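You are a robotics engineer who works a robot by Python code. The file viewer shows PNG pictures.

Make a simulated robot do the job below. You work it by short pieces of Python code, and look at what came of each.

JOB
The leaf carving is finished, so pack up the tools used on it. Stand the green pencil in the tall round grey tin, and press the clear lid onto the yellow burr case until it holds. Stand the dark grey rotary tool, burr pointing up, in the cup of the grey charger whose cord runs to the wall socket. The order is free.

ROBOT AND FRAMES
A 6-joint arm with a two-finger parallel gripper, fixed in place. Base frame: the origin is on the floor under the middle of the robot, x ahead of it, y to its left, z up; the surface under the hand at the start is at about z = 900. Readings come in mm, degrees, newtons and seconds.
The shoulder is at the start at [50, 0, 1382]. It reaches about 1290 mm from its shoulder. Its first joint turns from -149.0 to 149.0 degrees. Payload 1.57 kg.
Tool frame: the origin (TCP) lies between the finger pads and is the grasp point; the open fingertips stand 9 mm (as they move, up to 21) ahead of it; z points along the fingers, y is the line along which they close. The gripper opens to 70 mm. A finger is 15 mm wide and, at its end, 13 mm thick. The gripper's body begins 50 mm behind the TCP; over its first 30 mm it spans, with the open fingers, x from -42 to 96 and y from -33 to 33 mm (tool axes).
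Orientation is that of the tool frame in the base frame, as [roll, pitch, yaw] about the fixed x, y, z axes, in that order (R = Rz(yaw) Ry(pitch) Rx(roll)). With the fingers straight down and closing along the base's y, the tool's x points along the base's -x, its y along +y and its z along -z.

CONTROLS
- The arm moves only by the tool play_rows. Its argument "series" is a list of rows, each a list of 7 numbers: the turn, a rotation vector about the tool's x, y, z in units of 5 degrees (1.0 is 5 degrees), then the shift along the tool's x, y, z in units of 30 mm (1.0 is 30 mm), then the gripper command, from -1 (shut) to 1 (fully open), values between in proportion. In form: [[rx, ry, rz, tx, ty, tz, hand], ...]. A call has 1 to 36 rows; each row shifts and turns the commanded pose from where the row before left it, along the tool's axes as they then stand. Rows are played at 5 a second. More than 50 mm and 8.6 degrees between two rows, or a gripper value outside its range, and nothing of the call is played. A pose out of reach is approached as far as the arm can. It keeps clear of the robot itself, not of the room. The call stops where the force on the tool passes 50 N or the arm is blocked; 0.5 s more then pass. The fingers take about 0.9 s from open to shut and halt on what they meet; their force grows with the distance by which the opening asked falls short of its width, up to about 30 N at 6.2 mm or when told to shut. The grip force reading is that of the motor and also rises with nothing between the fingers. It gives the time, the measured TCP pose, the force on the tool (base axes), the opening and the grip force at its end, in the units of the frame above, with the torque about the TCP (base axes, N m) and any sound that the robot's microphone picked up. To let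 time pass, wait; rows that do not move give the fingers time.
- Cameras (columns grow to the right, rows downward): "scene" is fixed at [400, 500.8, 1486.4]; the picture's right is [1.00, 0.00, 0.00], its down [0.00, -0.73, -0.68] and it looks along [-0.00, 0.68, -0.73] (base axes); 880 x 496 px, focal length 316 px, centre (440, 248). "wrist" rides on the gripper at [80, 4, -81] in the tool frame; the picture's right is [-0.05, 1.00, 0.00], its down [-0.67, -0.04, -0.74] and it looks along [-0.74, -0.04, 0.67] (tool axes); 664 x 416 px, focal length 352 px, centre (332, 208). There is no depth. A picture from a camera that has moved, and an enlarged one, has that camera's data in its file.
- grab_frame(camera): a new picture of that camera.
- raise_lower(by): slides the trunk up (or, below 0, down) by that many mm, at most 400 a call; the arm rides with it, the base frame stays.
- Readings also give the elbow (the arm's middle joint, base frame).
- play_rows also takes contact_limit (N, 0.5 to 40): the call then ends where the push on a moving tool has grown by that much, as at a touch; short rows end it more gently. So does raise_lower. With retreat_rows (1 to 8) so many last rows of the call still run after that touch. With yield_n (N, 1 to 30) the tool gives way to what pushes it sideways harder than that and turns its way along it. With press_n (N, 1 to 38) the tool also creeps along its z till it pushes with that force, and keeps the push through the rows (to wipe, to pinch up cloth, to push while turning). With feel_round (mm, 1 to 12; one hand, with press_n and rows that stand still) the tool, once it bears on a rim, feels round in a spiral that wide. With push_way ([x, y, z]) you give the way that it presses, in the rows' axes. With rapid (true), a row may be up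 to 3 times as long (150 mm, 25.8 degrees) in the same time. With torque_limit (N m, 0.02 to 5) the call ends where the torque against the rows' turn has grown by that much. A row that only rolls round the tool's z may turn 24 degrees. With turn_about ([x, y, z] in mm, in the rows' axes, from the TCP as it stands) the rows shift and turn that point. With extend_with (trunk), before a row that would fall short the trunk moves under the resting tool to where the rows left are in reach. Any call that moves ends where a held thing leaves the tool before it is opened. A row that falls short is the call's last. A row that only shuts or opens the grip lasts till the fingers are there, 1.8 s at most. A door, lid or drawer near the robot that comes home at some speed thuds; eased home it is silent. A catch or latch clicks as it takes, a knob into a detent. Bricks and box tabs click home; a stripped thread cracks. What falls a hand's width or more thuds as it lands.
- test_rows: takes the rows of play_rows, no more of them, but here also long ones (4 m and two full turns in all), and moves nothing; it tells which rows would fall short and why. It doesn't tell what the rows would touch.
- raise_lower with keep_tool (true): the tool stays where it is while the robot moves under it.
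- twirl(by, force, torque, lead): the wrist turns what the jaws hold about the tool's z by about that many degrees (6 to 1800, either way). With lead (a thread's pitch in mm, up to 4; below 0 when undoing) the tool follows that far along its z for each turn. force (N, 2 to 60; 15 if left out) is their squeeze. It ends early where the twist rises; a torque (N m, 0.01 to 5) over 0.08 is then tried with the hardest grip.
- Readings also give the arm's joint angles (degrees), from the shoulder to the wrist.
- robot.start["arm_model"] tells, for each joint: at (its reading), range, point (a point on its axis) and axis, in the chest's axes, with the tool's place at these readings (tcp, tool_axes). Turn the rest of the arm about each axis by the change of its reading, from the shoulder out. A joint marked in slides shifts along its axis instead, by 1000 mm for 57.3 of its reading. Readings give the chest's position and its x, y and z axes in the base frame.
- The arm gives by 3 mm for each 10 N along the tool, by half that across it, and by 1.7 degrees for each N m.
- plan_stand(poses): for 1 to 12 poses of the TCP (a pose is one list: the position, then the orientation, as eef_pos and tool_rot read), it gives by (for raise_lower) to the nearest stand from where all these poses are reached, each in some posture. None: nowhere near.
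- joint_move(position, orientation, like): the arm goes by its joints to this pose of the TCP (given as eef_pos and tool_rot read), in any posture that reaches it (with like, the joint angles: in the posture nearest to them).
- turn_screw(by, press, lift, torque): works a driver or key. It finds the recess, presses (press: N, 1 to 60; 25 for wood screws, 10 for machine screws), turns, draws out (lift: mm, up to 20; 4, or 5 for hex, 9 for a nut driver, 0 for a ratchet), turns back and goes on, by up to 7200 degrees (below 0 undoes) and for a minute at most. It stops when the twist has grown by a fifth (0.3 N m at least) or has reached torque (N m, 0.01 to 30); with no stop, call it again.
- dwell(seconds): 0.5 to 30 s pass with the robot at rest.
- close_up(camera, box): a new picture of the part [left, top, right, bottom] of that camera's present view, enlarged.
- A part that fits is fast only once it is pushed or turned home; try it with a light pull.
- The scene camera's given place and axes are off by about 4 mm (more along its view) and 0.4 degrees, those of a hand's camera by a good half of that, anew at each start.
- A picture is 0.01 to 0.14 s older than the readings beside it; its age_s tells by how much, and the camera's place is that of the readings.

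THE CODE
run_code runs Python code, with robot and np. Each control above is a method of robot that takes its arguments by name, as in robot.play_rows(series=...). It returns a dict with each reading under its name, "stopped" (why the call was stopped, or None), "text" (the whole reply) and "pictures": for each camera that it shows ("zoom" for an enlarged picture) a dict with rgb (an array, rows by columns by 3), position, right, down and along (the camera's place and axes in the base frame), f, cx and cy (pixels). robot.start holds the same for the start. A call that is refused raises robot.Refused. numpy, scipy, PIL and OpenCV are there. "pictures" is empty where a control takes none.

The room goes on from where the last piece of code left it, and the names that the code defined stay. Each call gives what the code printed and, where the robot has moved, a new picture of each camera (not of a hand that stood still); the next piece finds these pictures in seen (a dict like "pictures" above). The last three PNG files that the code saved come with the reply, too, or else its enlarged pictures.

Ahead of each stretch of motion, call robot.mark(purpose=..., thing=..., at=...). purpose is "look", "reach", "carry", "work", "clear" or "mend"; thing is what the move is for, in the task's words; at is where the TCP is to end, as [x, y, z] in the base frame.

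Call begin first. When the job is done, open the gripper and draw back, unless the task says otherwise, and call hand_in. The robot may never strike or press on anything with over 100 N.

Request:
begin()

```text
The code runs in /workdir/runs/start0.
clock: 0.0
eef_pos: [134.2, 662.0, 1196.3]
tool_rot: [-179.9, 0.0, -180.0]
ft_force: [-0.4, -0.1, 0.5]
torque: [0.0, 0.01, -0.01]
gripper_width: 69.5
grasp_force: 0.1
joint angles: [-82.7, 0.0, 5.6, 5.1, 0.0, -90.0, 82.7]
elbow: [121.1, 560.5, 1380.7]
trunk travel left (down, up): [-877.0, 93.0]
chest position: [-0.7, 0.2, 1380.8]
chest axes: [[1.0, 0.0, 0.0001], [0.0, 1.0, -0.0001], [-0.0001, 0.0001, 1.0]]
at 0 s; pictures: scene, wrist
```

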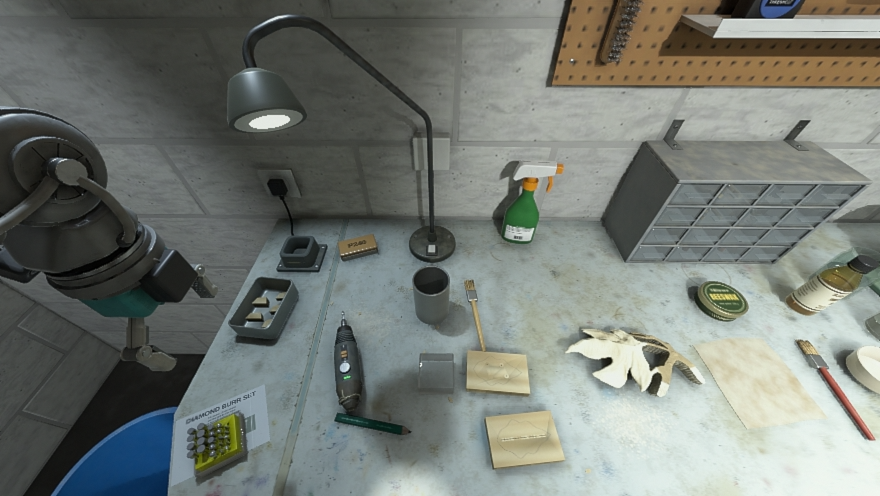

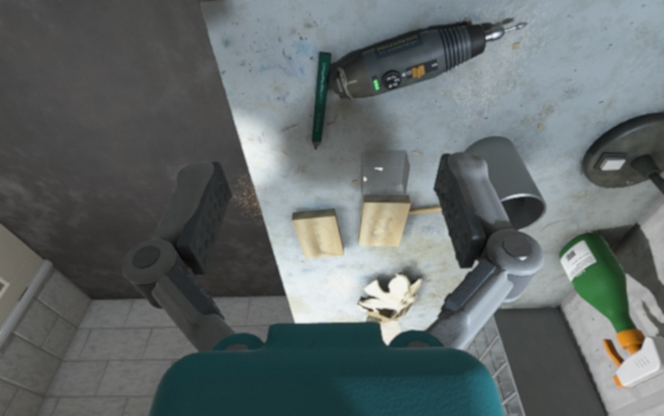

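```python
import numpy as np, json
from PIL import Image
print({k:v for k,v in robot.start.items() if k not in('pictures','text')})
for k,p in robot.start['pictures'].items():
    print(k,{a:b for a,b in p.items() if a!='rgb'})
Z={}
def cu(cam,box,name):
    r=robot.close_up(camera=cam,box=box)
    p=r['pictures']['zoom']; Z[name]=p
    Image.fromarray(p['rgb']).save(name+'.png')
    print(name,p['rgb'].shape,{a:b for a,b in p.items() if a!='rgb'})
    return p
cu('scene',[160,360,300,496],'case')
cu('scene',[310,295,490,455],'tools')
cu('scene',[215,160,395,350],'chg')
```

```text
{'stopped': None, 'clock': 0.0, 'eef_pos': [134.2, 662.0, 1196.3], 'tool_rot': [-179.9, 0.0, -180.0], 'ft_force': [-0.4, -0.1, 0.5], 'torque': [0.0, 0.01, -0.01], 'gripper_width': 69.5, 'grasp_force': 0.1, 'joint angles': [-82.7, 0.0, 5.6, 5.1, 0.0, -90.0, 82.7], 'elbow': [121.1, 560.5, 1380.7], 'trunk travel left (down, up)': [-877.0, 93.0], 'chest position': [-0.7, 0.2, 1380.8], 'chest axes': [[1.0, 0.0, 0.0001], [0.0, 1.0, -0.0001], [-0.0001, 0.0001, 1.0]], 'arm_model': {'at': [-82.7, 0.0, 5.59, 5.12, 0.0, -90.0, 82.7], 'range': [[-147.0, 147.0], [0.0, 0.0], [0.0, 18.0], [0.0, 18.0], [-164.0, 164.0], [-115.0, 115.0], [-172.0, 172.0]], 'point': [[50.1, -0.1, -109.8], [50.1, -0.1, 0.2], [108.3, 453.7, 0.2], [122.2, 562.1, 0.2], [122.2, 562.1, 0.2], [134.9, 661.3, 0.2], [134.9, 661.3, -64.8]], 'axis': [[-0.0001, 0.0001, -1.0], [0.0, 0.0, 0.0], [0.1271, 0.9919, 0.0001], [0.1271, 0.9919, 0.0001], [0.1271, 0.9919, 0.0001], [0.9919, -0.1271, 0.0], [0.0, 0.0001, -1.0]], 'slides': [False, False, True, True, False, False, False], 'tcp': [134.9, 661.3, -185.9], 'tool_axes': [[-1.0, 0.0, 0.0], [0.0, 1.0, 0.0001], [0.0, 0.0001, -1.0]]}}
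scene {'position': array([ 400. ,  500.8, 1486.4]), 'right': array([1.    , 0.0038, 0.    ]), 'down': array([ 0.0028, -0.7336, -0.6796]), 'along': array([-0.0026,  0.6796, -0.7336]), 'f': 316.3, 'cx': 440.0, 'cy': 248.0, 'age_s': 0.039}
wrist {'position': array([  53.6,  666.1, 1275.7]), 'right': array([0.0524, 0.9986, 0.001 ]), 'down': array([ 0.6664, -0.0357,  0.7447]), 'along': array([ 0.7437, -0.0384, -0.6674]), 'f': 351.9, 'cx': 332.0, 'cy': 208.0, 'age_s': 0.03}
case (496, 880, 3) {'position': array([ 400. ,  500.8, 1486.4]), 'right': array([1.    , 0.0038, 0.    ]), 'down': array([ 0.0028, -0.7336, -0.6796]), 'along': array([-0.0026,  0.6796, -0.7336]), 'f': 1153.5, 'cx': 1205.9, 'cy': -408.5, 'age_s': 0.039}
tools (496, 880, 3) {'position': array([ 400. ,  500.8, 1486.4]), 'right': array([1.    , 0.0038, 0.    ]), 'down': array([ 0.0028, -0.7336, -0.6796]), 'along': array([-0.0026,  0.6796, -0.7336]), 'f': 980.5, 'cx': 564.0, 'cy': -145.7, 'age_s': 0.039}
chg (496, 880, 3) {'position': array([ 400. ,  500.8, 1486.4]), 'right': array([1.    , 0.0038, 0.    ]), 'down': array([ 0.0028, -0.7336, -0.6796]), 'along': array([-0.0026,  0.6796, -0.7336]), 'f': 825.7, 'cx': 792.4, 'cy': 229.7, 'age_s': 0.039}
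at 0 s; pictures: case.png, tools.png, chg.png
```

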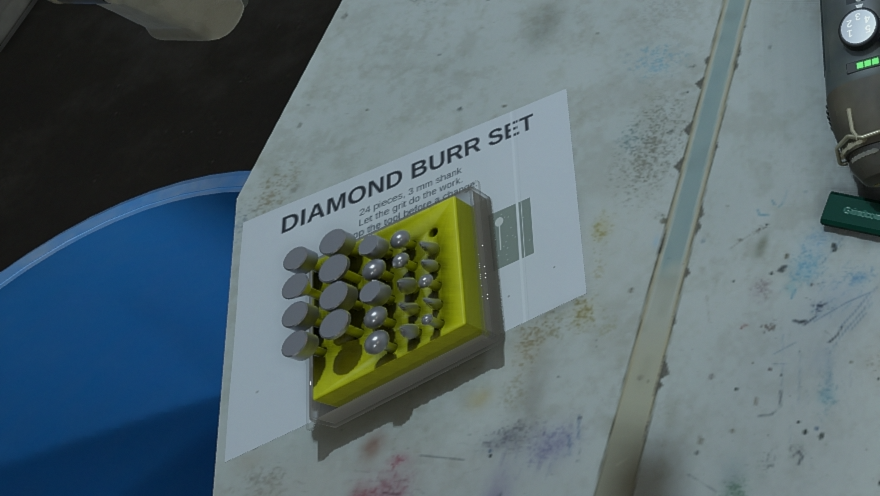

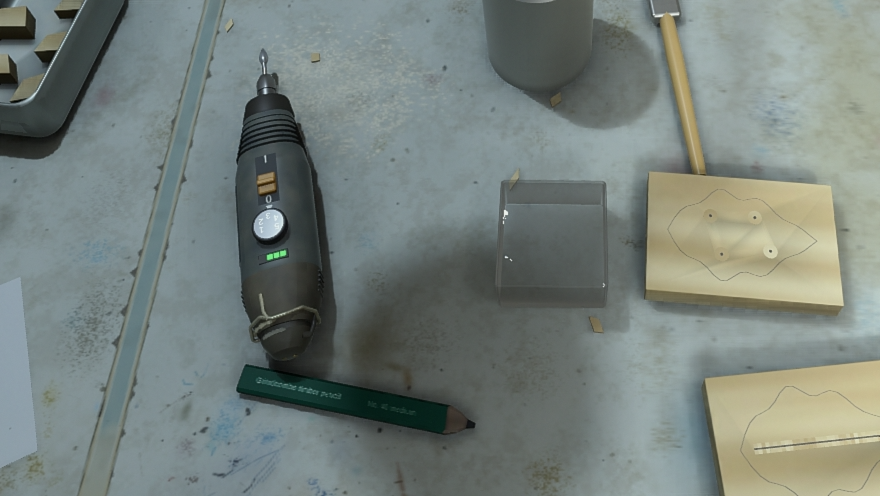

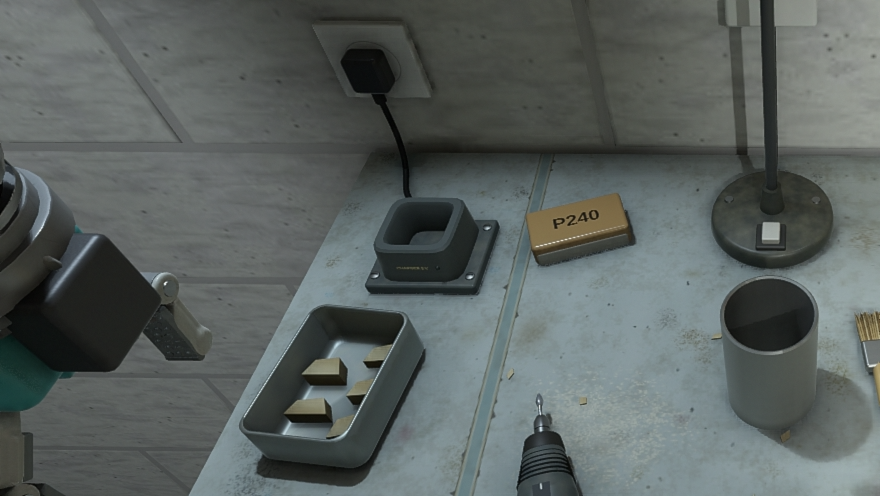

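```python
cu('scene',[176,405,266,488],'case')
cu('scene',[396,335,476,415],'lid')
cu('scene',[260,212,345,295],'chg')
```

```text
case (496, 880, 3) {'position': array([ 400. ,  500.8, 1486.4]), 'right': array([1.    , 0.0038, 0.    ]), 'down': array([ 0.0028, -0.7336, -0.6796]), 'along': array([-0.0026,  0.6796, -0.7336]), 'f': 1890.1, 'cx': 1748.7, 'cy': -938.2, 'age_s': 0.039}
lid (496, 880, 3) {'position': array([ 400. ,  500.8, 1486.4]), 'right': array([1.    , 0.0038, 0.    ]), 'down': array([ 0.0028, -0.7336, -0.6796]), 'along': array([-0.0026,  0.6796, -0.7336]), 'f': 1961.0, 'cx': 464.8, 'cy': -539.4, 'age_s': 0.039}
chg (496, 880, 3) {'position': array([ 400. ,  500.8, 1486.4]), 'right': array([1.    , 0.0038, 0.    ]), 'down': array([ 0.0028, -0.7336, -0.6796]), 'along': array([-0.0026,  0.6796, -0.7336]), 'f': 1890.1, 'cx': 1261.7, 'cy': 215.1, 'age_s': 0.039}
at 0 s; pictures: case.png, lid.png, chg.png
```

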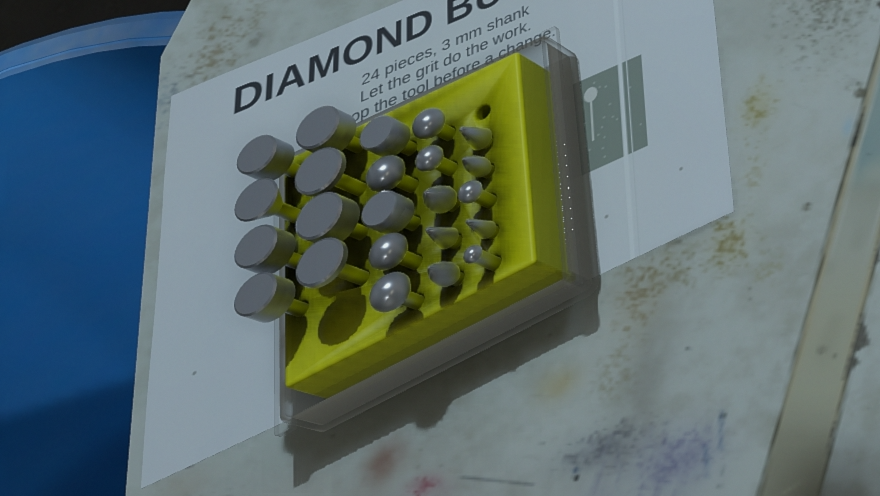

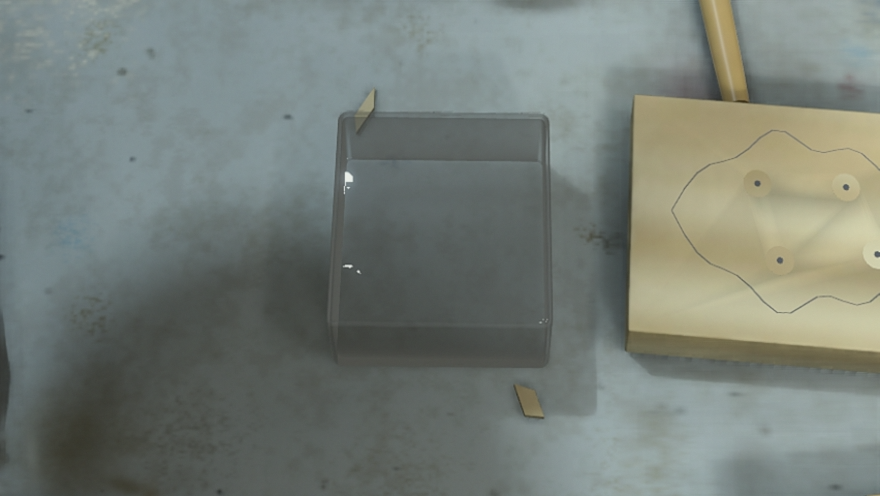

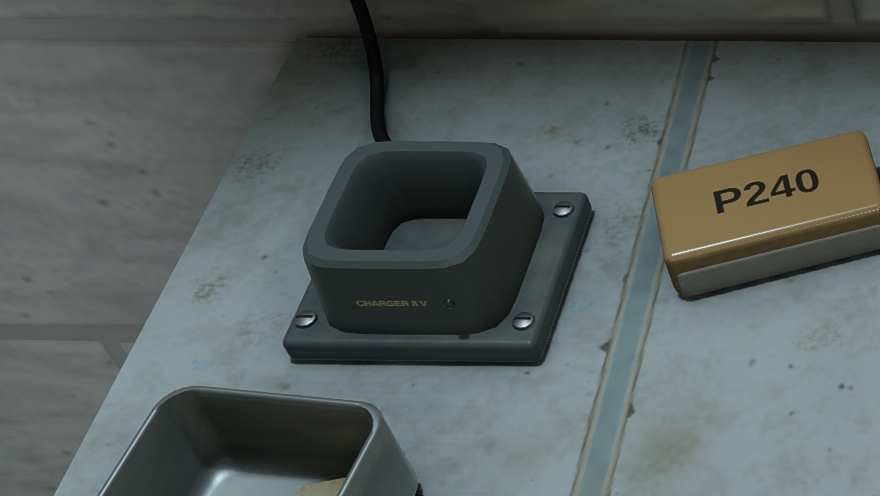

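```python
cu('wrist',[330,140,442,210],'wlid')
cu('wrist',[280,40,400,160],'wpen')
cu('wrist',[320,0,540,120],'wrot')
```

```text
wlid (416, 664, 3) {'position': array([  53.6,  666.1, 1275.7]), 'right': array([0.0524, 0.9986, 0.001 ]), 'down': array([ 0.6664, -0.0357,  0.7447]), 'along': array([ 0.7437, -0.0384, -0.6674]), 'f': 2086.3, 'cx': 11.9, 'cy': 403.6, 'age_s': 0.03}
wpen (416, 664, 3) {'position': array([  53.6,  666.1, 1275.7]), 'right': array([0.0524, 0.9986, 0.001 ]), 'down': array([ 0.6664, -0.0357,  0.7447]), 'along': array([ 0.7437, -0.0384, -0.6674]), 'f': 1219.9, 'cx': 304.3, 'cy': 582.4, 'age_s': 0.03}
wrot (416, 664, 3) {'position': array([  53.6,  666.1, 1275.7]), 'right': array([0.0524, 0.9986, 0.001 ]), 'down': array([ 0.6664, -0.0357,  0.7447]), 'along': array([ 0.7437, -0.0384, -0.6674]), 'f': 1062.1, 'cx': 36.2, 'cy': 627.8, 'age_s': 0.03}
at 0 s; pictures: wlid.png, wpen.png, wrot.png
```

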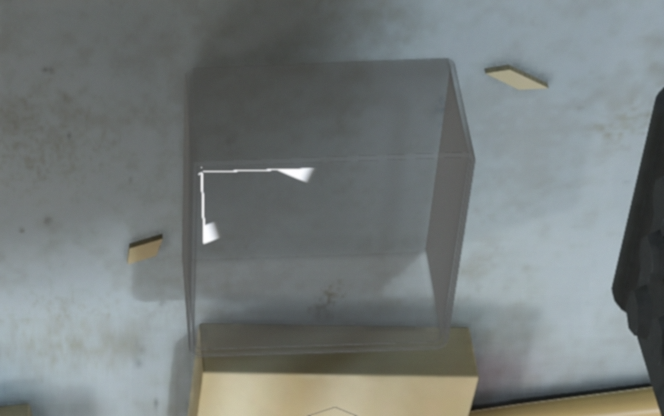

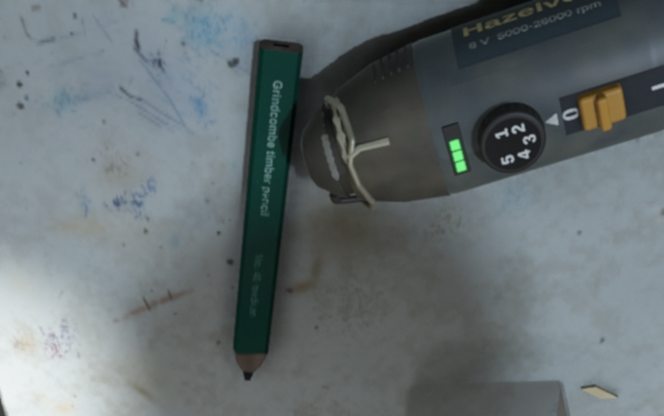

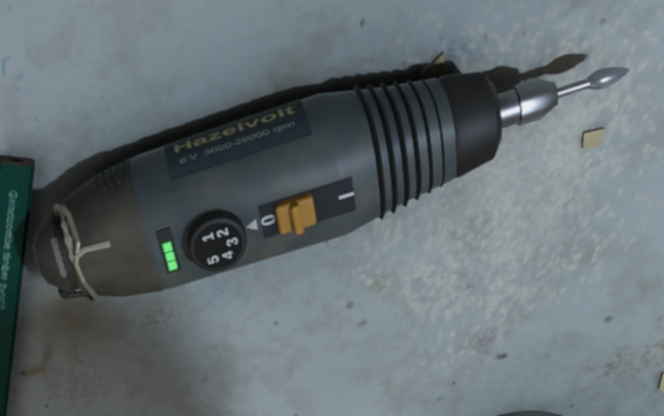

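```python
from scipy.spatial.transform import Rotation as Rot
np.set_printoptions(precision=1,suppress=True,linewidth=150)
def ray(p,u,v):
    d=p['along']+p['right']*(u-p['cx'])/p['f']+p['down']*(v-p['cy'])/p['f']
    return np.array(p['position'],float),d/np.linalg.norm(d)
def onz(p,u,v,z):
    o,d=ray(p,u,v); return o+d*(z-o[2])/d[2]
def proj(p,X):
    d=np.array(X,float)-p['position']; w=d@p['along']
    return np.stack([p['cx']+p['f']*(d@p['right'])/w,p['cy']+p['f']*(d@p['down'])/w],-1)
def tri(*obs):
    A=np.zeros((3,3));b=np.zeros(3);rs=[]
    for p,u,v in obs:
        o,d=ray(p,u,v);M=np.eye(3)-np.outer(d,d);A+=M;b+=M@o;rs.append((o,M))
    X=np.linalg.solve(A,b)
    return X,[round(float(np.linalg.norm(M@(X-o))),1) for o,M in rs]
Z0=dict(Z)
S0=robot.start['pictures']['scene'];W0=robot.start['pictures']['wrist']
print('chip1',tri((Z['lid'],529,401),(Z['wlid'],145,249)))
print('chip2',tri((Z['lid'],366,110),(Z['wlid'],517,78)))
print('chip3',tri((Z['tools'],315,57),(Z['wrot'],593,138)))
print('lid top far-left',tri((Z['lid'],340,114),(Z['wlid'],474,158)))
print('lid top near-left',tri((Z['lid'],329,323),(Z['wlid'],184,166)))
print('lid top near-right',tri((Z['lid'],552,324),(Z['wlid'],190,356)))
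print('lid top far-right',tri((Z['lid'],548,115),(Z['wlid'],449,346)))
print('lid bot near-left',tri((Z['lid'],336,366),(Z['wlid'],190,65)))
print('pencil tip',tri((Z['tools'],475,425),(Z['wpen'],248,380)))
print('pencil butt top',tri((Z['tools'],242,378),(Z['wpen'],280,50)))
print('burr tip',tri((Z['tools'],263,48),(Z['wrot'],628,70)))
print('dial',tri((Z['tools'],269,224),(Z['wrot'],217,248)))
print('switch',tri((Z['tools'],266,182),(Z['wrot'],297,217)))
print('led',tri((Z['tools'],276,256),(Z['wrot'],169,257)))
print('block corner',tri((Z['lid'],634,96),(Z['wlid'],477,376)),tri((Z['lid'],628,331),(Z['wlid'],203,373)))
cu('scene',[325,385,415,450],'pen')
cu('scene',[305,305,390,420],'rot')
cu('scene',[390,255,475,335],'tin')
```

```text
chip1 (array([417.2, 681.5, 899.7]), [0.9, 0.9])
chip2 (array([368. , 767.5, 898.7]), [0.8, 0.8])
chip3 (array([227.6, 854.8, 897.5]), [0.9, 0.9])
lid top far-left (array([362.2, 751.7, 931.8]), [0.4, 0.4])
lid top near-left (array([361.6, 690. , 932.4]), [2.1, 2.1])
lid top near-right (array([422.8, 691.2, 931.6]), [1.2, 1.2])
lid top far-right (array([423.6, 752.6, 930.2]), [0.1, 0.1])
lid bot near-left (array([362.1, 692.1, 896.2]), [0.7, 0.7])
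pencil tip (array([352.1, 630.1, 902.1]), [1.3, 1.3])
pencil butt top (array([224.1, 651.6, 902.9]), [1.7, 1.7])
burr tip (array([197.3, 849.4, 917.1]), [1.2, 1.2])
dial (array([235.1, 718.2, 947.4]), [1.4, 1.4])
switch (array([227.3, 744. , 944.1]), [1.3, 1.3])
led (array([240.8, 703. , 941.4]), [1.3, 1.3])
block corner (array([450.5, 764.7, 916.1]), [0.5, 0.5]) (array([444.9, 695.1, 916.8]), [0.6, 0.6])
pen (496, 880, 3) {'position': array([ 400. ,  500.8, 1486.4]), 'right': array([1., 0., 0.]), 'down': array([ 0. , -0.7, -0.7]), 'along': array([-0. ,  0.7, -0.7]), 'f': 2413.5, 'cx': 974.2, 'cy': -1045.4, 'age_s': 0.039}
rot (496, 880, 3) {'position': array([ 400. ,  500.8, 1486.4]), 'right': array([1., 0., 0.]), 'down': array([ 0. , -0.7, -0.7]), 'along': array([-0. ,  0.7, -0.7]), 'f': 1364.1, 'cx': 839.0, 'cy': -245.8, 'age_s': 0.039}
tin (496, 880, 3) {'position': array([ 400. ,  500.8, 1486.4]), 'right': array([1., 0., 0.]), 'down': array([ 0. , -0.7, -0.7]), 'along': array([-0. ,  0.7, -0.7]), 'f': 1961.0, 'cx': 486.5, 'cy': -43.4, 'age_s': 0.039}
at 0 s; pictures: pen.png, rot.png, tin.png
```

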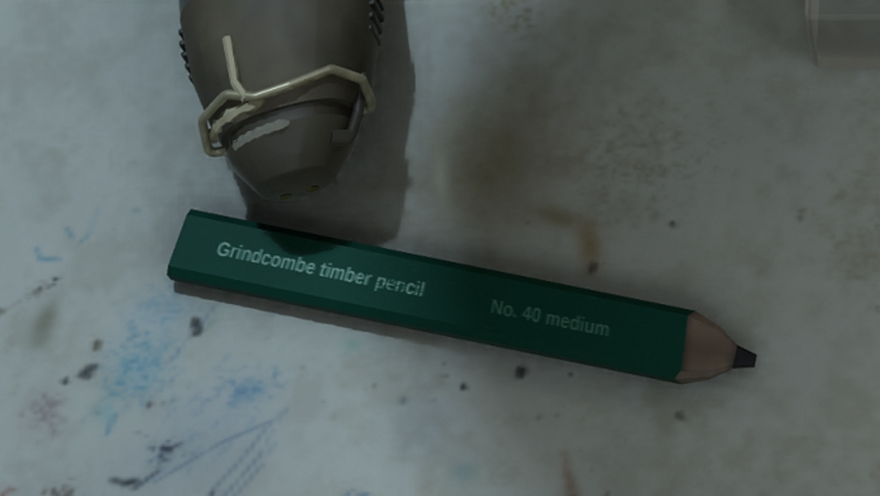

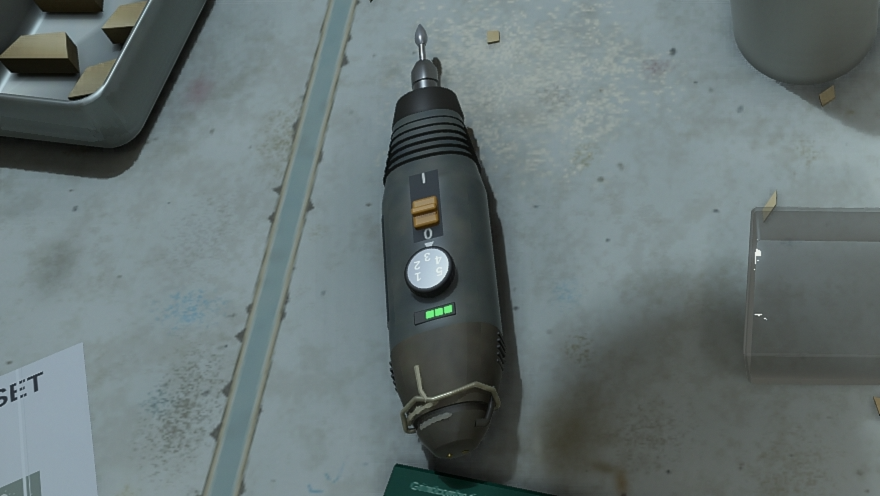

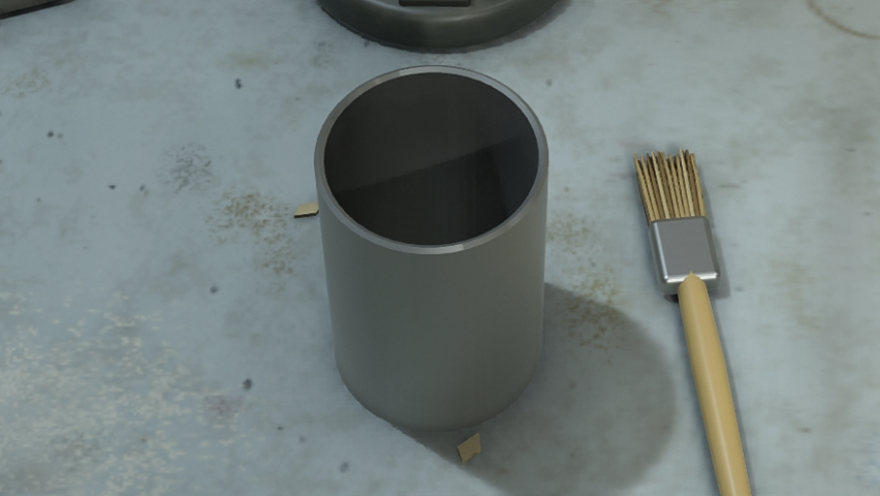

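```python
np.set_printoptions(precision=2,suppress=True,linewidth=150)
Z0.update(Z)
def cu(cam,box,name):
    r=robot.close_up(camera=cam,box=box)
    p=r['pictures']['zoom']; Z[name]=p
    Image.fromarray(p['rgb']).save(name+'.png')
    return p
zb=897
t=Z['tin']
for z in (985,990,995,1000,1005):
    P=[onz(t,*q,z) for q in [(315,160),(549,160),(432,65),(432,254)]]
    print(z,P, 'dia',P[1][0]-P[0][0],P[2][1]-P[3][1])
print('bottom',[onz(t,*q,zb) for q in [(335,345),(543,345),(437,432)]])
c=Z['chg']
print('plate bottom',[onz(c,*q,zb) for q in [(290,363),(543,365),(594,211)]])
for z in (905,908,911):
    print('screws',z,[onz(c,*q,z) for q in [(305,319),(524,321),(563,209)]])
for z in (935,940,945,950,955):
    print('rim',z,[onz(c,*q,z) for q in [(380,268),(430,142),(325,205),(490,205)]], 'inner',[onz(c,*q,z) for q in [(385,250),(425,152),(341,200),(474,200)]])
k=Z['case']
for z in (912,917,922):
    print('case yellow top',z,[onz(k,*q,z) for q in [(519,52),(537,261),(287,386)]])
print('case bottom',[onz(k,*q,zb) for q in [(578,60),(600,290),(325,433)]])
cu('wrist',[450,125,570,240],'wtin')
cu('scene',[200,0,460,270],'lamp')
cu('scene',[0,90,240,390],'hand')
```

```text
985 [array([344.03, 876.92, 985.  ]), array([418.43, 877.2 , 985.  ]), array([380.34, 916.23, 985.  ]), array([382.04, 841.34, 985.  ])] dia 74.40772069237266 74.89410405437775
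990 [array([344.58, 873.17, 990.  ]), array([418.25, 873.45, 990.  ]), array([380.54, 912.09, 990.  ]), array([382.22, 837.94, 990.  ])] dia 73.66572108435139 74.14725419344461
995 [array([345.14, 869.42, 995.  ]), array([418.07, 869.69, 995.  ]), array([380.73, 907.94, 995.  ]), array([382.4 , 834.54, 995.  ])] dia 72.92372147633012 73.40040433251147
1000 [array([ 345.7 ,  865.67, 1000.  ]), array([ 417.88,  865.94, 1000.  ]), array([ 380.93,  903.8 , 1000.  ]), array([ 382.58,  831.15, 1000.  ])] dia 72.18172186830884 72.65355447157822
1005 [array([ 346.26,  861.92, 1005.  ]), array([ 417.7 ,  862.19, 1005.  ]), array([ 381.12,  899.66, 1005.  ]), array([ 382.76,  827.75, 1005.  ])] dia 71.43972226028757 71.90670461064508
bottom [array([346.16, 863.32, 897.  ]), array([418.17, 863.6 , 897.  ]), array([382.18, 829.93, 897.  ])]
plate bottom [array([ 13.09, 965.44, 897.  ]), array([113.63, 964.82, 897.  ]), array([ 113.51, 1048.11,  897.  ])]
screws 905 [array([ 16.44, 981.44, 905.  ]), array([104.1 , 980.74, 905.  ]), array([ 104.08, 1041.78,  905.  ])]
screws 908 [array([ 18.42, 978.96, 908.  ]), array([105.63, 978.27, 908.  ]), array([ 105.61, 1038.99,  908.  ])]
screws 911 [array([ 20.4 , 976.48, 911.  ]), array([107.15, 975.79, 911.  ]), array([ 107.13, 1036.2 ,  911.  ])]
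rim 935 [array([ 56.39, 982.36, 935.  ]), array([  54.86, 1051.41,  935.  ]), array([  23.67, 1015.69,  935.  ]), array([  89.62, 1015.94,  935.  ])] inner [array([ 55.34, 991.71, 935.  ]), array([  54.56, 1045.6 ,  935.  ]), array([  29.15, 1018.46,  935.  ]), array([  82.43, 1018.66,  935.  ])]
rim 940 [array([ 59.5 , 977.99, 940.  ]), array([  57.99, 1046.41,  940.  ]), array([  27.09, 1011.02,  940.  ]), array([  92.43, 1011.27,  940.  ])] inner [array([ 58.47, 987.26, 940.  ]), array([  57.69, 1040.66,  940.  ]), array([  32.51, 1013.76,  940.  ]), array([  85.31, 1013.96,  940.  ])]
rim 945 [array([ 62.62, 973.63, 945.  ]), array([  61.12, 1041.42,  945.  ]), array([  30.5 , 1006.35,  945.  ]), array([  95.25, 1006.6 ,  945.  ])] inner [array([ 61.59, 982.81, 945.  ]), array([  60.83, 1035.72,  945.  ]), array([  35.88, 1009.07,  945.  ]), array([  88.19, 1009.27,  945.  ])]
rim 950 [array([ 65.74, 969.26, 950.  ]), array([  64.25, 1036.43,  950.  ]), array([  33.91, 1001.68,  950.  ]), array([  98.06, 1001.93,  950.  ])] inner [array([ 64.72, 978.35, 950.  ]), array([  63.96, 1030.78,  950.  ]), array([  39.24, 1004.37,  950.  ]), array([  91.07, 1004.57,  950.  ])]
rim 955 [array([ 68.85, 964.89, 955.  ]), array([  67.38, 1031.44,  955.  ]), array([ 37.32, 997.02, 955.  ]), array([100.87, 997.26, 955.  ])] inner [array([ 67.84, 973.9 , 955.  ]), array([  67.09, 1025.84,  955.  ]), array([ 42.6 , 999.68, 955.  ]), array([ 93.95, 999.88, 955.  ])]
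case yellow top 912 [array([ 56.44, 655.15, 912.  ]), array([ 83.45, 605.21, 912.  ]), array([ 32.5 , 578.05, 912.  ])]
case yellow top 917 [array([ 59.43, 653.81, 917.  ]), array([ 86.21, 604.3 , 917.  ]), array([ 35.7 , 577.38, 917.  ])]
case yellow top 922 [array([ 62.42, 652.46, 922.  ]), array([ 88.96, 603.39, 922.  ]), array([ 38.9 , 576.71, 922.  ])]
case bottom [array([ 65.24, 657.15, 897.  ]), array([ 94.81, 601.4 , 897.  ]), array([ 37.79, 570.25, 897.  ])]
at 0 s; pictures: wtin.png, lamp.png, hand.png
```

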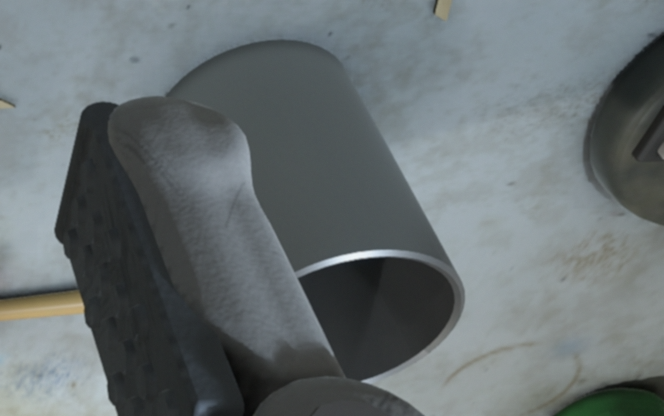

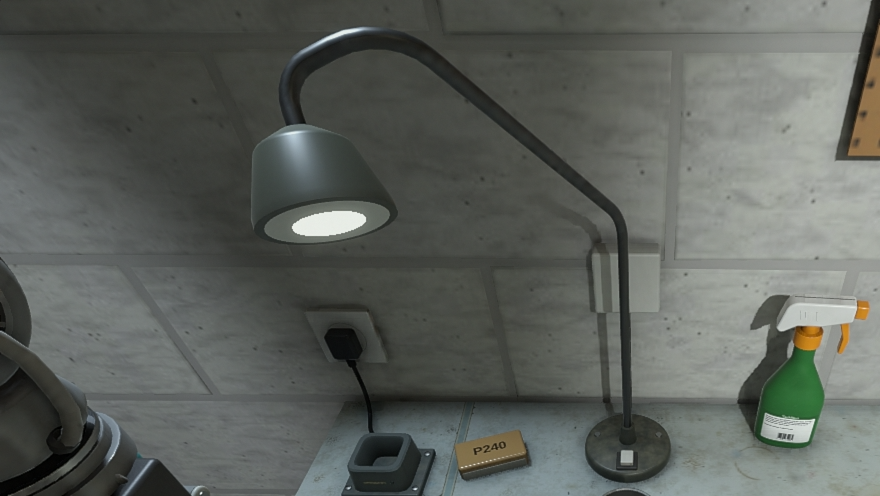

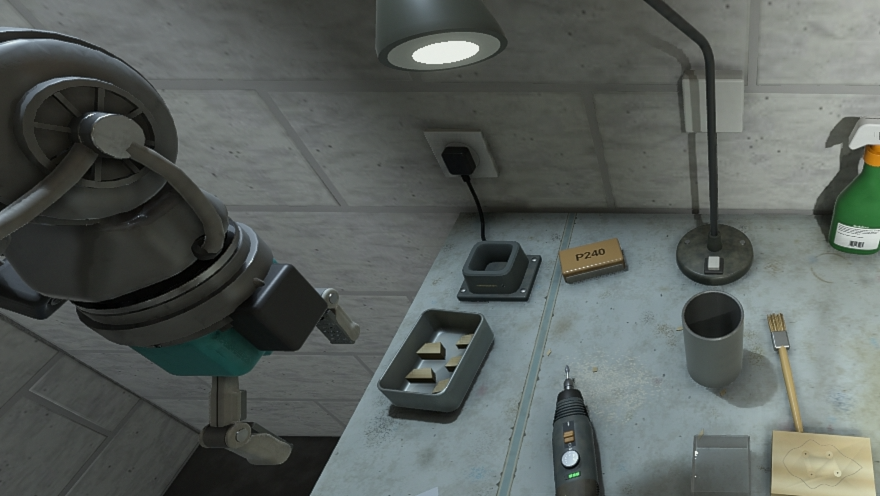

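```python
Z0.update(Z)
cu('scene',[215,5,355,88],'l1')
cu('scene',[360,80,500,163],'l2')
cu('scene',[360,190,500,273],'l3')
```

```text
at 0 s; pictures: l1.png, l2.png, l3.png
```

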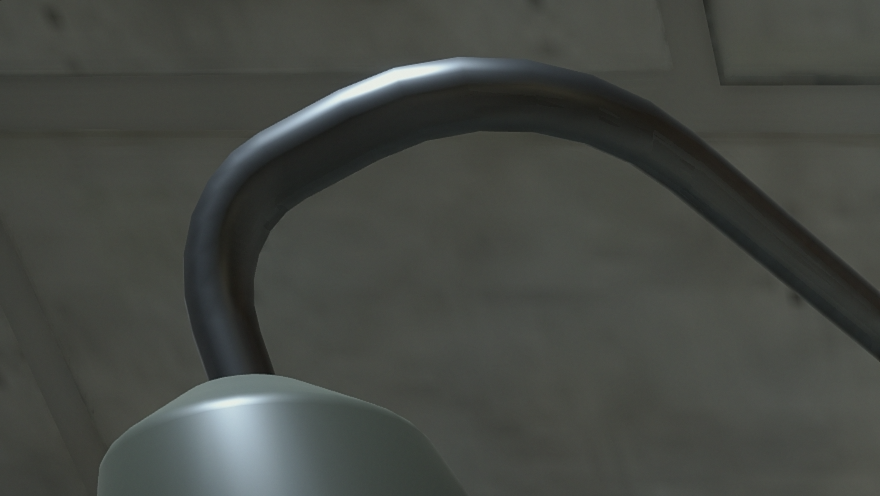

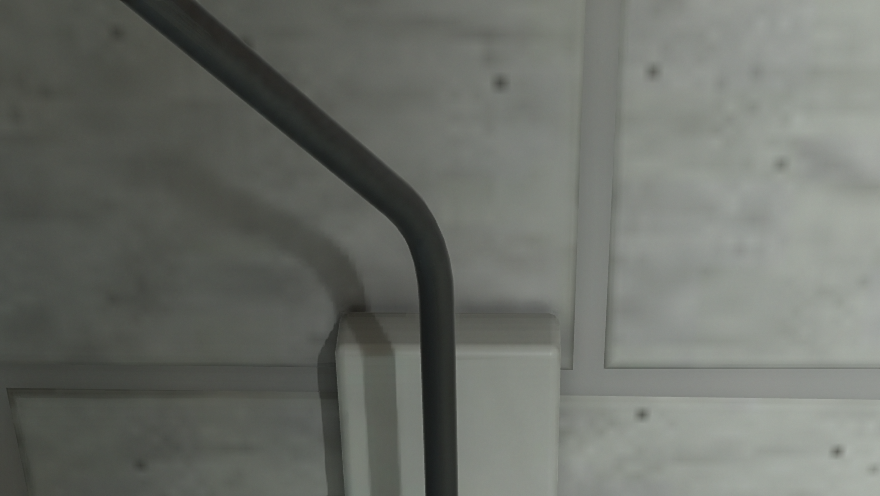

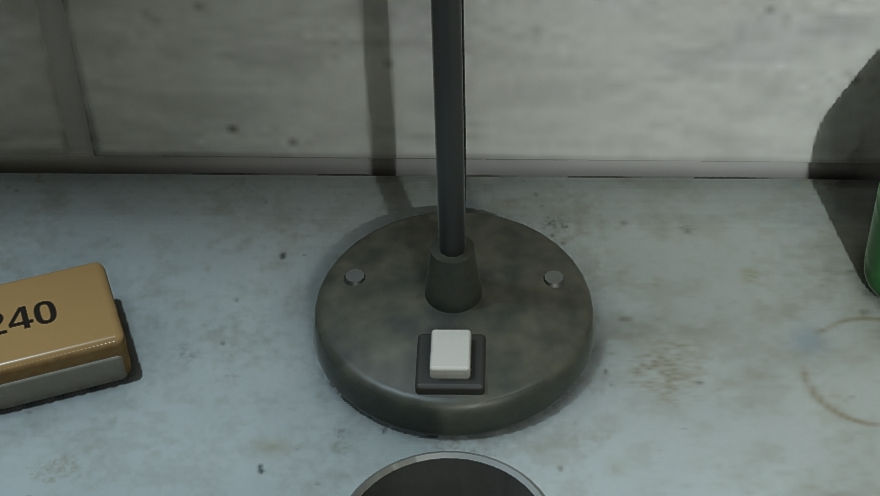

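```python
h=Z['hand']
def ony(p,u,v,y):
    o,d=ray(p,u,v); return o+d*(y-o[1])/d[1]
for hw in (20,25,30):
    print(hw,'box',ony(h,238,315,662-hw),ony(h,293,351,662-hw),ony(h,290,264,662+hw),ony(h,328,308,662+hw))
print('wrist hub',ony(h,120,135,662),'top',ony(h,60,38,662))
pz=Z0['pen']
print('pencil',[onz(pz,*q,903) for q in [(190,210),(167,274),(692,310),(678,382),(757,360)]])
s=Z0['chg']
print('tray',[onz(S0,*q,930) for q in [(258,277),(293,280),(275,334),(227,323)]])
print('blocks',[onz(S0,*q,915) for q in [(485,416),(550,411),(565,460),(492,468),(467,351),(527,355),(530,393),(466,388)]])
print('bench edge',onz(W0,203,10,897),onz(W0,285,310,897))

def Rm(rpy): return Rot.from_euler('xyz',rpy,degrees=True).as_matrix()
def rpy(R): return Rot.from_matrix(R).as_euler('xyz',degrees=True)
def unit(v): v=np.array(v,float); return v/np.linalg.norm(v)
def frame(z,x):
    z=unit(z); x=np.array(x,float); x=unit(x-z*(x@z)); return np.stack([x,np.cross(z,x),z],1)
def Rz(a): return Rot.from_euler('z',a,degrees=True).as_matrix()
UP=np.array([0,0,1.])
last=robot.start
def cur(): return np.array(last['eef_pos'],float),Rm(last['tool_rot'])
def rows_from(poses,p,R):
    rows=[]
    for q,Q,g in poses:
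        rv=Rot.from_matrix(R.T@Q).as_rotvec(degrees=True)/5; t=R.T@(q-p)/30
        rows.append([*map(float,rv),*map(float,t),float(np.clip(g,-1,1))]); p,R=q,Q
    return rows
def G(w): return w/35-1
th=np.radians(38)
a=unit([-0.986,0.166,0])
Rp=frame(-UP*np.cos(th)+a*np.sin(th),a)
az=unit([0.15,1,0])
Rt=frame(-UP*np.sin(th)+az*np.cos(th),-UP)
p0,R0=cur()
pp=np.array([322,635,910.])
r=robot.test_rows(series=rows_from([(pp+[40,-7,70],Rp,0),(pp,Rp,0),(pp+[0,0,100],Rp,0),(np.array([382,866,1125.]),Rt,0),(np.array([382,866,1005.]),Rt,0)],p0,R0))
print(r)
print(robot.plan_stand(poses=[[*pp,*rpy(Rp)],[382,866,1125,*rpy(Rt)]]))
```

```text
20 box [ 179.36  642.   1297.48] [ 186.31  642.   1268.28] [ 173.86  682.   1287.75] [ 172.74  682.   1250.82]
25 box [ 187.17  637.   1304.17] [ 193.88  637.   1276.01] [ 167.62  687.   1282.27] [ 166.47  687.   1244.32]
30 box [ 194.99  632.   1310.86] [ 201.44  632.   1283.73] [ 161.38  692.   1276.79] [ 160.2   692.   1237.82]
wrist hub [ 179.63  662.   1378.66] top [ 191.08  662.   1414.03]
pencil [array([225.01, 660.07, 903.  ]), array([222.88, 647.18, 903.  ]), array([338.3 , 640.56, 903.  ]), array([336.46, 626.81, 903.  ]), array([353.01, 631.02, 903.  ])]
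tray [array([ -3.89, 927.34, 930.  ]), array([ 76.11, 919.38, 930.  ]), array([ 82.84, 790.49, 930.  ]), array([-19.97, 813.65, 930.  ])]
blocks [array([473.69, 652.45, 915.  ]), array([582.74, 660.48, 915.  ]), array([589.56, 591.82, 915.  ]), array([477.56, 581.31, 915.  ]), array([450.07, 764.71, 915.  ]), array([562.14, 757.28, 915.  ]), array([554.84, 689.08, 915.  ]), array([444.66, 697.02, 915.  ])]
bench edge [175.4  532.16 897.  ] [833.22 513.4  897.  ]
{'stopped': None, 'text': "would fall short: row 1, 2, 3, 4, 5 (row 1: the arm can't take that pose from this posture; short by 315.0 mm and 39.0 degrees; no clear posture reaches the last pose from here; with extend_with the robot looks for a place from which the rows are in reach)", 'would fall short': "row 1, 2, 3, 4, 5 (row 1: the arm can't take that pose from this posture; short by 315.0 mm and 39.0 degrees; no clear posture reaches the last pose from here; with extend_with the robot looks for a place from which the rows are in reach)", 'pictures': {}}
{'stopped': None, 'text': 'by: None', 'by': None, 'pictures': {}}
at 0 s; pictures: scene, wrist
```

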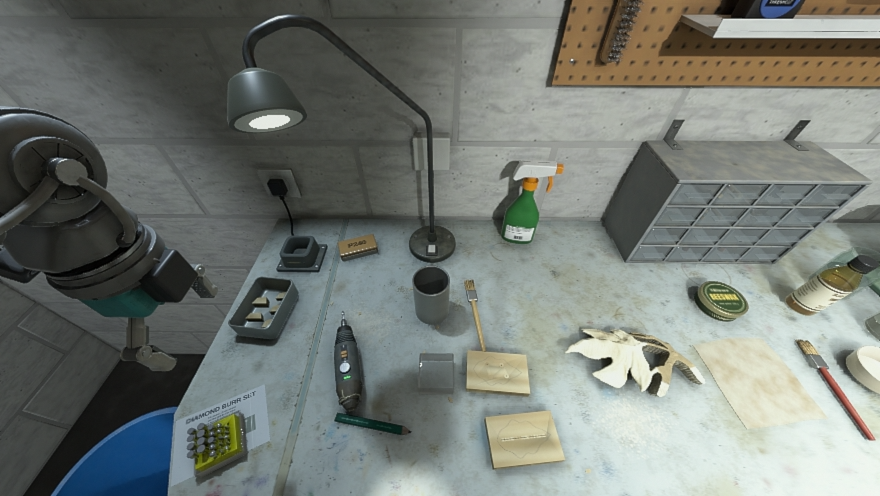

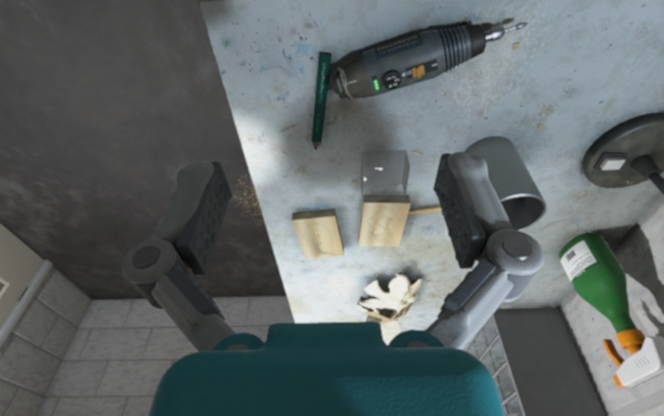

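```python
def T(poses):
    p0,R0=cur()
    try: return robot.test_rows(series=rows_from(poses,p0,R0))['text']
    except robot.Refused as e: return 'REF '+str(e)
for d in ([0,0,-10],[0,0,-30],[0,0,-60],[0,0,-100],[0,0,-200],[0,0,-280],[0,0,50],[100,0,0],[200,0,0],[0,200,0]):
    print(d,T([(p0+np.array(d),R0,1)]))
print('tilt',T([(p0,Rp,1)]))
print('tilt',T([(p0,Rt,1)]))
print(rpy(Rp),rpy(Rt))
for P in ([*pp,*rpy(Rp)],[382,866,1125,*rpy(Rt)],[382,866,1005,*rpy(Rt)],[*pp,*rpy(R0)],[*p0,*rpy(R0)]):
    print(np.array(P),robot.plan_stand(poses=[list(map(float,P))])['text'])
```

```text
[0, 0, -10] would fall short: row 1 (row 1: the arm can't take that pose from this posture; short by 10.0 mm and 0.0 degrees; no clear posture reaches the last pose from here; with extend_with the robot looks for a place from which the rows are in reach)
[0, 0, -30] would fall short: row 1 (row 1: the arm can't take that pose from this posture; short by 29.0 mm and 0.0 degrees; no clear posture reaches the last pose from here; with extend_with the robot looks for a place from which the rows are in reach)
[0, 0, -60] would fall short: row 1 (row 1: the arm can't take that pose from this posture; short by 59.0 mm and 0.0 degrees; no clear posture reaches the last pose from here; with extend_with the robot looks for a place from which the rows are in reach)
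[0, 0, -100] would fall short: row 1 (row 1: the arm can't take that pose from this posture; short by 99.0 mm and 0.0 degrees; the last pose is in reach with the trunk moved by -100.0 mm; with extend_with the robot looks for a place from which the rows are in reach)
[0, 0, -200] would fall short: row 1 (row 1: the arm can't take that pose from this posture; short by 199.0 mm and 0.0 degrees; the last pose is in reach with the trunk moved by -200.0 mm; with extend_with the robot looks for a place from which the rows are in reach)
[0, 0, -280] would fall short: row 1 (row 1: the arm can't take that pose from this posture; short by 279.0 mm and 0.0 degrees; no clear posture reaches the last pose from here; with extend_with the robot looks for a place from which the rows are in reach)
[0, 0, 50] would fall short: row 1 (row 1: the arm can't take that pose from this posture; short by 51.0 mm and 0.0 degrees; the last pose is in reach with the trunk moved by 50.0 mm; with extend_with the robot looks for a place from which the rows are in reach)
[100, 0, 0] every row is in reach
[200, 0, 0] every row is in reach
[0, 200, 0] every row is in reach
tilt would fall short: row 1 (row 1: the arm can't take that pose from this posture; short by 1.0 mm and 31.0 degrees; no clear posture reaches the last pose from here; with extend_with the robot looks for a place from which the rows are in reach)
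tilt would fall short: row 1 (row 1: the arm can't take that pose from this posture; short by 2.0 mm and 80.0 degrees; no clear posture reaches the last pose from here; with extend_with the robot looks for a place from which the rows are in reach)
[180.   -38.   170.44] [-180.     52.    -98.53]
[322.   635.   910.   180.   -38.   170.44] by: None
[ 382.    866.   1125.   -180.     52.    -98.53] by: None
[ 382.    866.   1005.   -180.     52.    -98.53] by: None
[ 322.   635.   910.  -179.9    0.  -180. ] by: None
[ 134.2  662.  1196.3 -179.9    0.  -180. ] by: 0.0
at 0 s; pictures: scene, wrist
```

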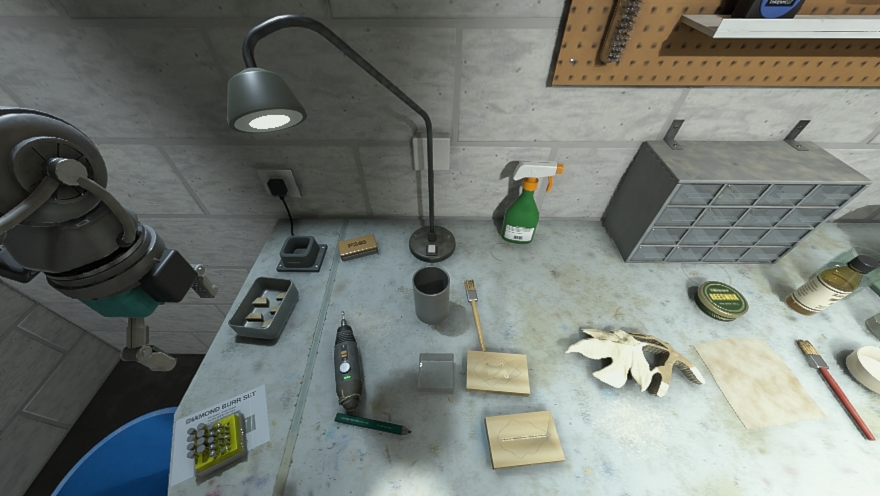

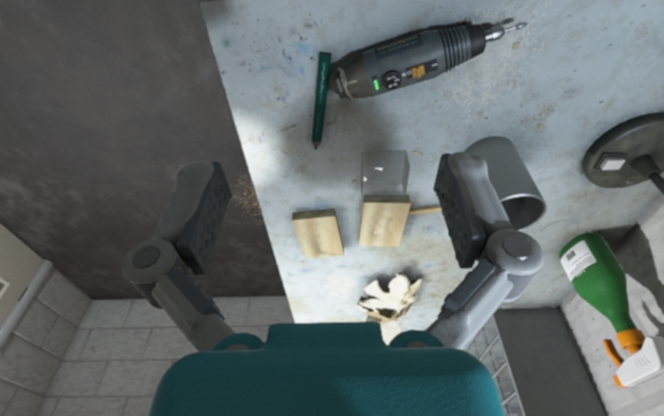

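```python
from scipy.spatial.transform import Slerp
LW=186.1
def ik(p,R):
    w=p-LW*R[:,2]; d=w[:2]-[50,0]; az=np.degrees(np.arctan2(d[1],d[0])); r=np.hypot(*d)
    Q=Rz(-az)@R   # x radial
    z=Q[:,2]
    j6=-np.degrees(np.arccos(z[0])); j5=np.degrees(np.arctan2(z[1],-z[2]))
    B=Rot.from_euler('x',j5,degrees=True).as_matrix()@Rot.from_euler('y',-j6,degrees=True).as_matrix()@frame([1,0,0],[0,0,-1])
    M=B.T@Q; j7=np.degrees(np.arctan2(M[1,0],M[0,0]))
    return np.array([-az,r,w[2],j5,j6,j7]),w
print(ik(p0,R0))
def prof(n,acc=0.3):
    t=(np.arange(n)+0.5)/n; v=np.minimum(1,np.minimum(t,1-t)/acc); v=np.sin(v*np.pi/2)
    return np.cumsum(v)/v.sum()
def level_path(p,R,xy,Q,g0,g1,n=None,vmax=36,wmax=6.5,rot_span=(0,1),g_span=(0,1),xy_span=(0,1)):
    wz=p[2]-LW*R[2,2]; xy=np.array(xy[:2],float)
    sl=Slerp([0,1],Rot.from_matrix([R,Q]))
    def sub(s,sp):
        if sp==(0,1): return min(s,1.0)
        u=np.clip((s-sp[0])/(sp[1]-sp[0]),0,1); return u
    for m in ([n] if n else range(2,37)):
        out=[]
        for s in prof(m):
            Ri=sl(sub(s,rot_span)).as_matrix(); q=p[:2]+(xy-p[:2])*sub(s,xy_span)
            out.append((np.array([*q,wz+LW*Ri[2,2]]),Ri,g0+(g1-g0)*sub(s,g_span)))
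        rw=np.array(rows_from(out,p,R))
        if np.linalg.norm(rw[:,:3],axis=1).max()*5<=wmax and np.linalg.norm(rw[:,3:6],axis=1).max()*30<=vmax: break
    return out
pa=level_path(p0,R0,[332,634],Rp,1,0)
print(len(pa),T(pa),ik(*pa[-1][:2]))
pb=level_path(*pa[-1][:2],[378,853],Rt,0,0,wmax=8)
print(len(pb),T((pa[::3]+pa[-1:]+pb)),ik(*pb[-1][:2]))
cu('wrist',[110,140,290,310],'f1')
cu('wrist',[400,135,580,305],'f2')
cu('scene',[90,235,240,380],'f3')
```

```text
(array([ -82.75,  667.66, 1382.4 ,   -0.01,  -90.1 ,   82.75]), array([ 134.2 ,  662.32, 1382.4 ]))
8 every row is in reach (array([ -57.29,  730.9 , 1382.4 ,   35.69, -104.01,   71.38]), array([ 444.98,  614.98, 1382.4 ]))
20 would fall short: row 2 (row 2: the arm can't take that pose from this posture; short by 71.0 mm and 14.0 degrees; another posture of the arm reaches the last pose; with extend_with the robot looks for a place from which the rows are in reach) (array([ -66.61,  771.37, 1382.4 ,   18.17,  -40.39,  -23.32]), array([ 356.25,  707.97, 1382.4 ]))
at 0 s; pictures: scene, wrist, f1.png, f2.png, f3.png
```

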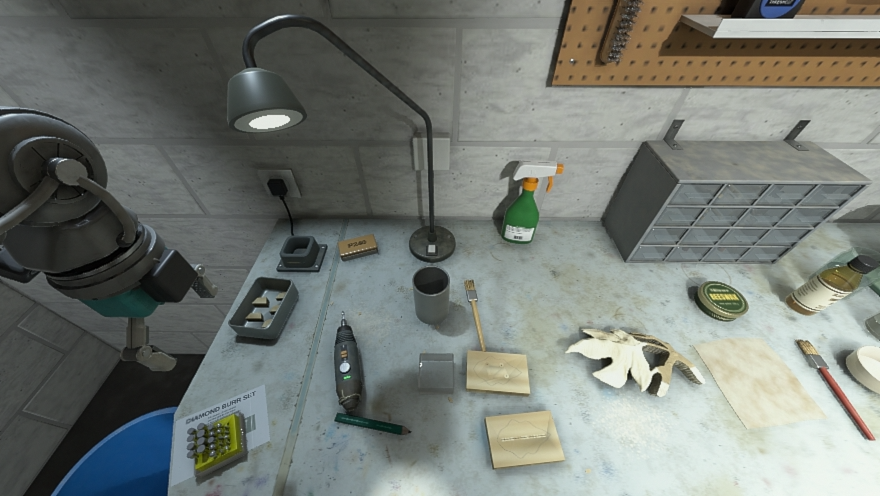

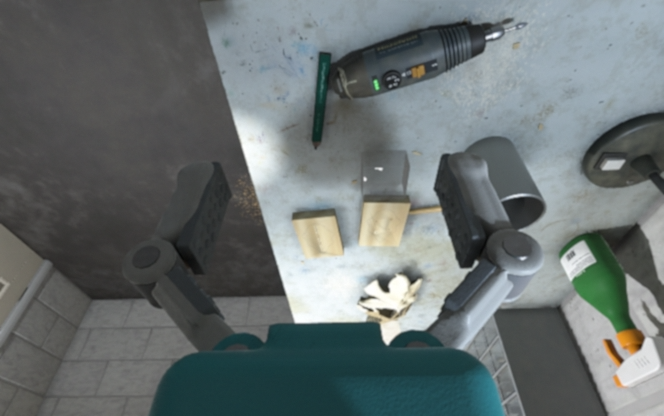

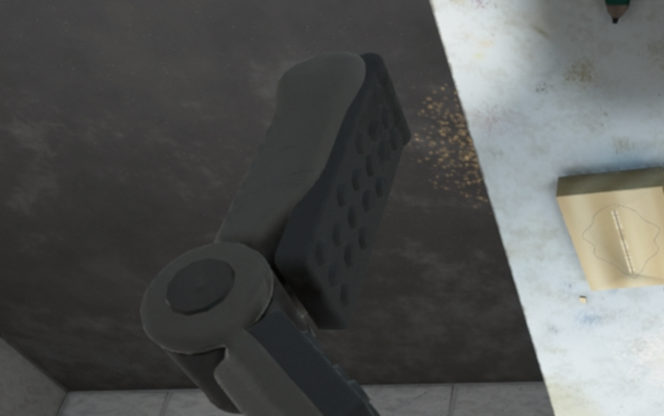

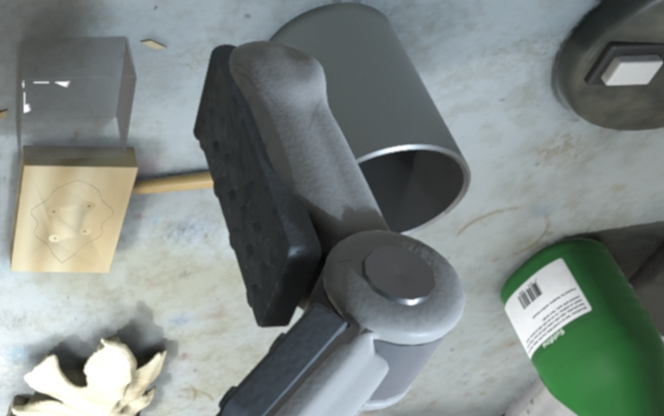

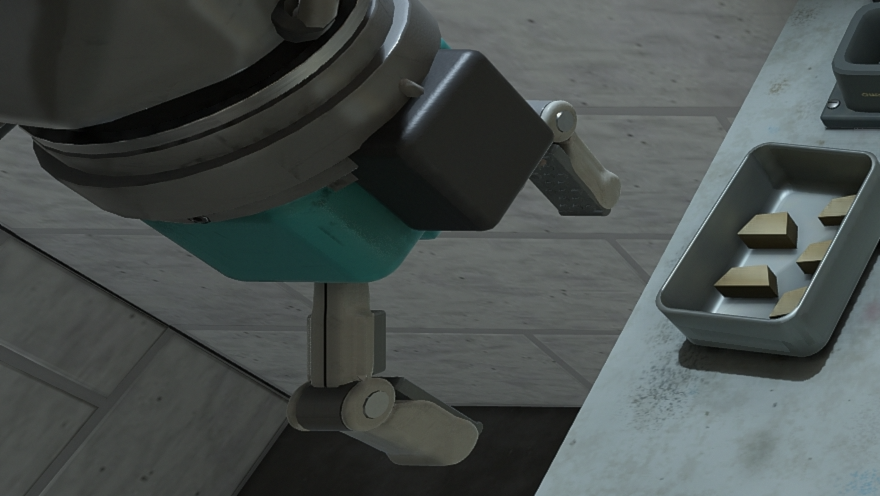

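```python
Z0.update(Z)
def toolcam(p,pos=None,R=None):
    if R is None: pos,R=cur()
    q=dict(p); q['position']=np.array([80,4,-81.])
    for k in('right','down','along'): q[k]=R.T@p[k]
    return q
f2=toolcam(Z['f2']);f1=toolcam(Z['f1'])
print([ony(f2,*q,34.75) for q in [(213,48),(194,135),(257,325),(290,252)]])
print([ony(f1,*q,-34.75) for q in [(380,56),(410,140),(346,329),(306,262)]])
f3=Z['f3']
print('far pad tip',ony(f3,560,215,661.3+34.75),ony(f3,607,215,661.3+34.75))
for hw in (14,16,18,20):
    print(hw,[ony(f3,*q,661.3+s*hw) for q,s in [((398,150),-1),((490,229),-1),((475,52),1),((553,135),1)]])
print('tip',tri((f3,560,215),(Z['f2'],213,48)),tri((f3,607,215),(Z['f2'],194,135)))
```

```text
[array([ 7.3 , 34.75,  5.01]), array([-8.15, 34.75,  4.63]), array([ -4.75,  34.75, -28.77]), array([  9.68,  34.75, -29.39])]
[array([  9.26, -34.75,   3.23]), array([ -5.72, -34.75,   2.63]), array([ -1.89, -34.75, -30.19]), array([ 10.81, -34.75, -30.1 ])]
far pad tip [ 135.29  696.05 1193.86] [ 150.48  696.05 1193.95]
14 [array([ 179.35,  647.3 , 1292.59]), array([ 180.69,  647.3 , 1260.69]), array([ 181.73,  675.3 , 1294.49]), array([ 182.37,  675.3 , 1262.24])]
16 [array([ 182.36,  645.3 , 1295.23]), array([ 183.68,  645.3 , 1263.77]), array([ 179.23,  677.3 , 1292.29]), array([ 179.88,  677.3 , 1259.67])]
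18 [array([ 185.37,  643.3 , 1297.88]), array([ 186.68,  643.3 , 1266.85]), array([ 176.73,  679.3 , 1290.09]), array([ 177.38,  679.3 , 1257.1 ])]
20 [array([ 188.39,  641.3 , 1300.53]), array([ 189.67,  641.3 , 1269.93]), array([ 174.23,  681.3 , 1287.89]), array([ 174.89,  681.3 , 1254.53])]
tip (array([ 129.33,  699.09, 1186.91]), [1.4, 1.4]) (array([ 145.21,  698.93, 1187.41]), [1.3, 1.3])
at 0 s; pictures: none, as the robot has not moved
```

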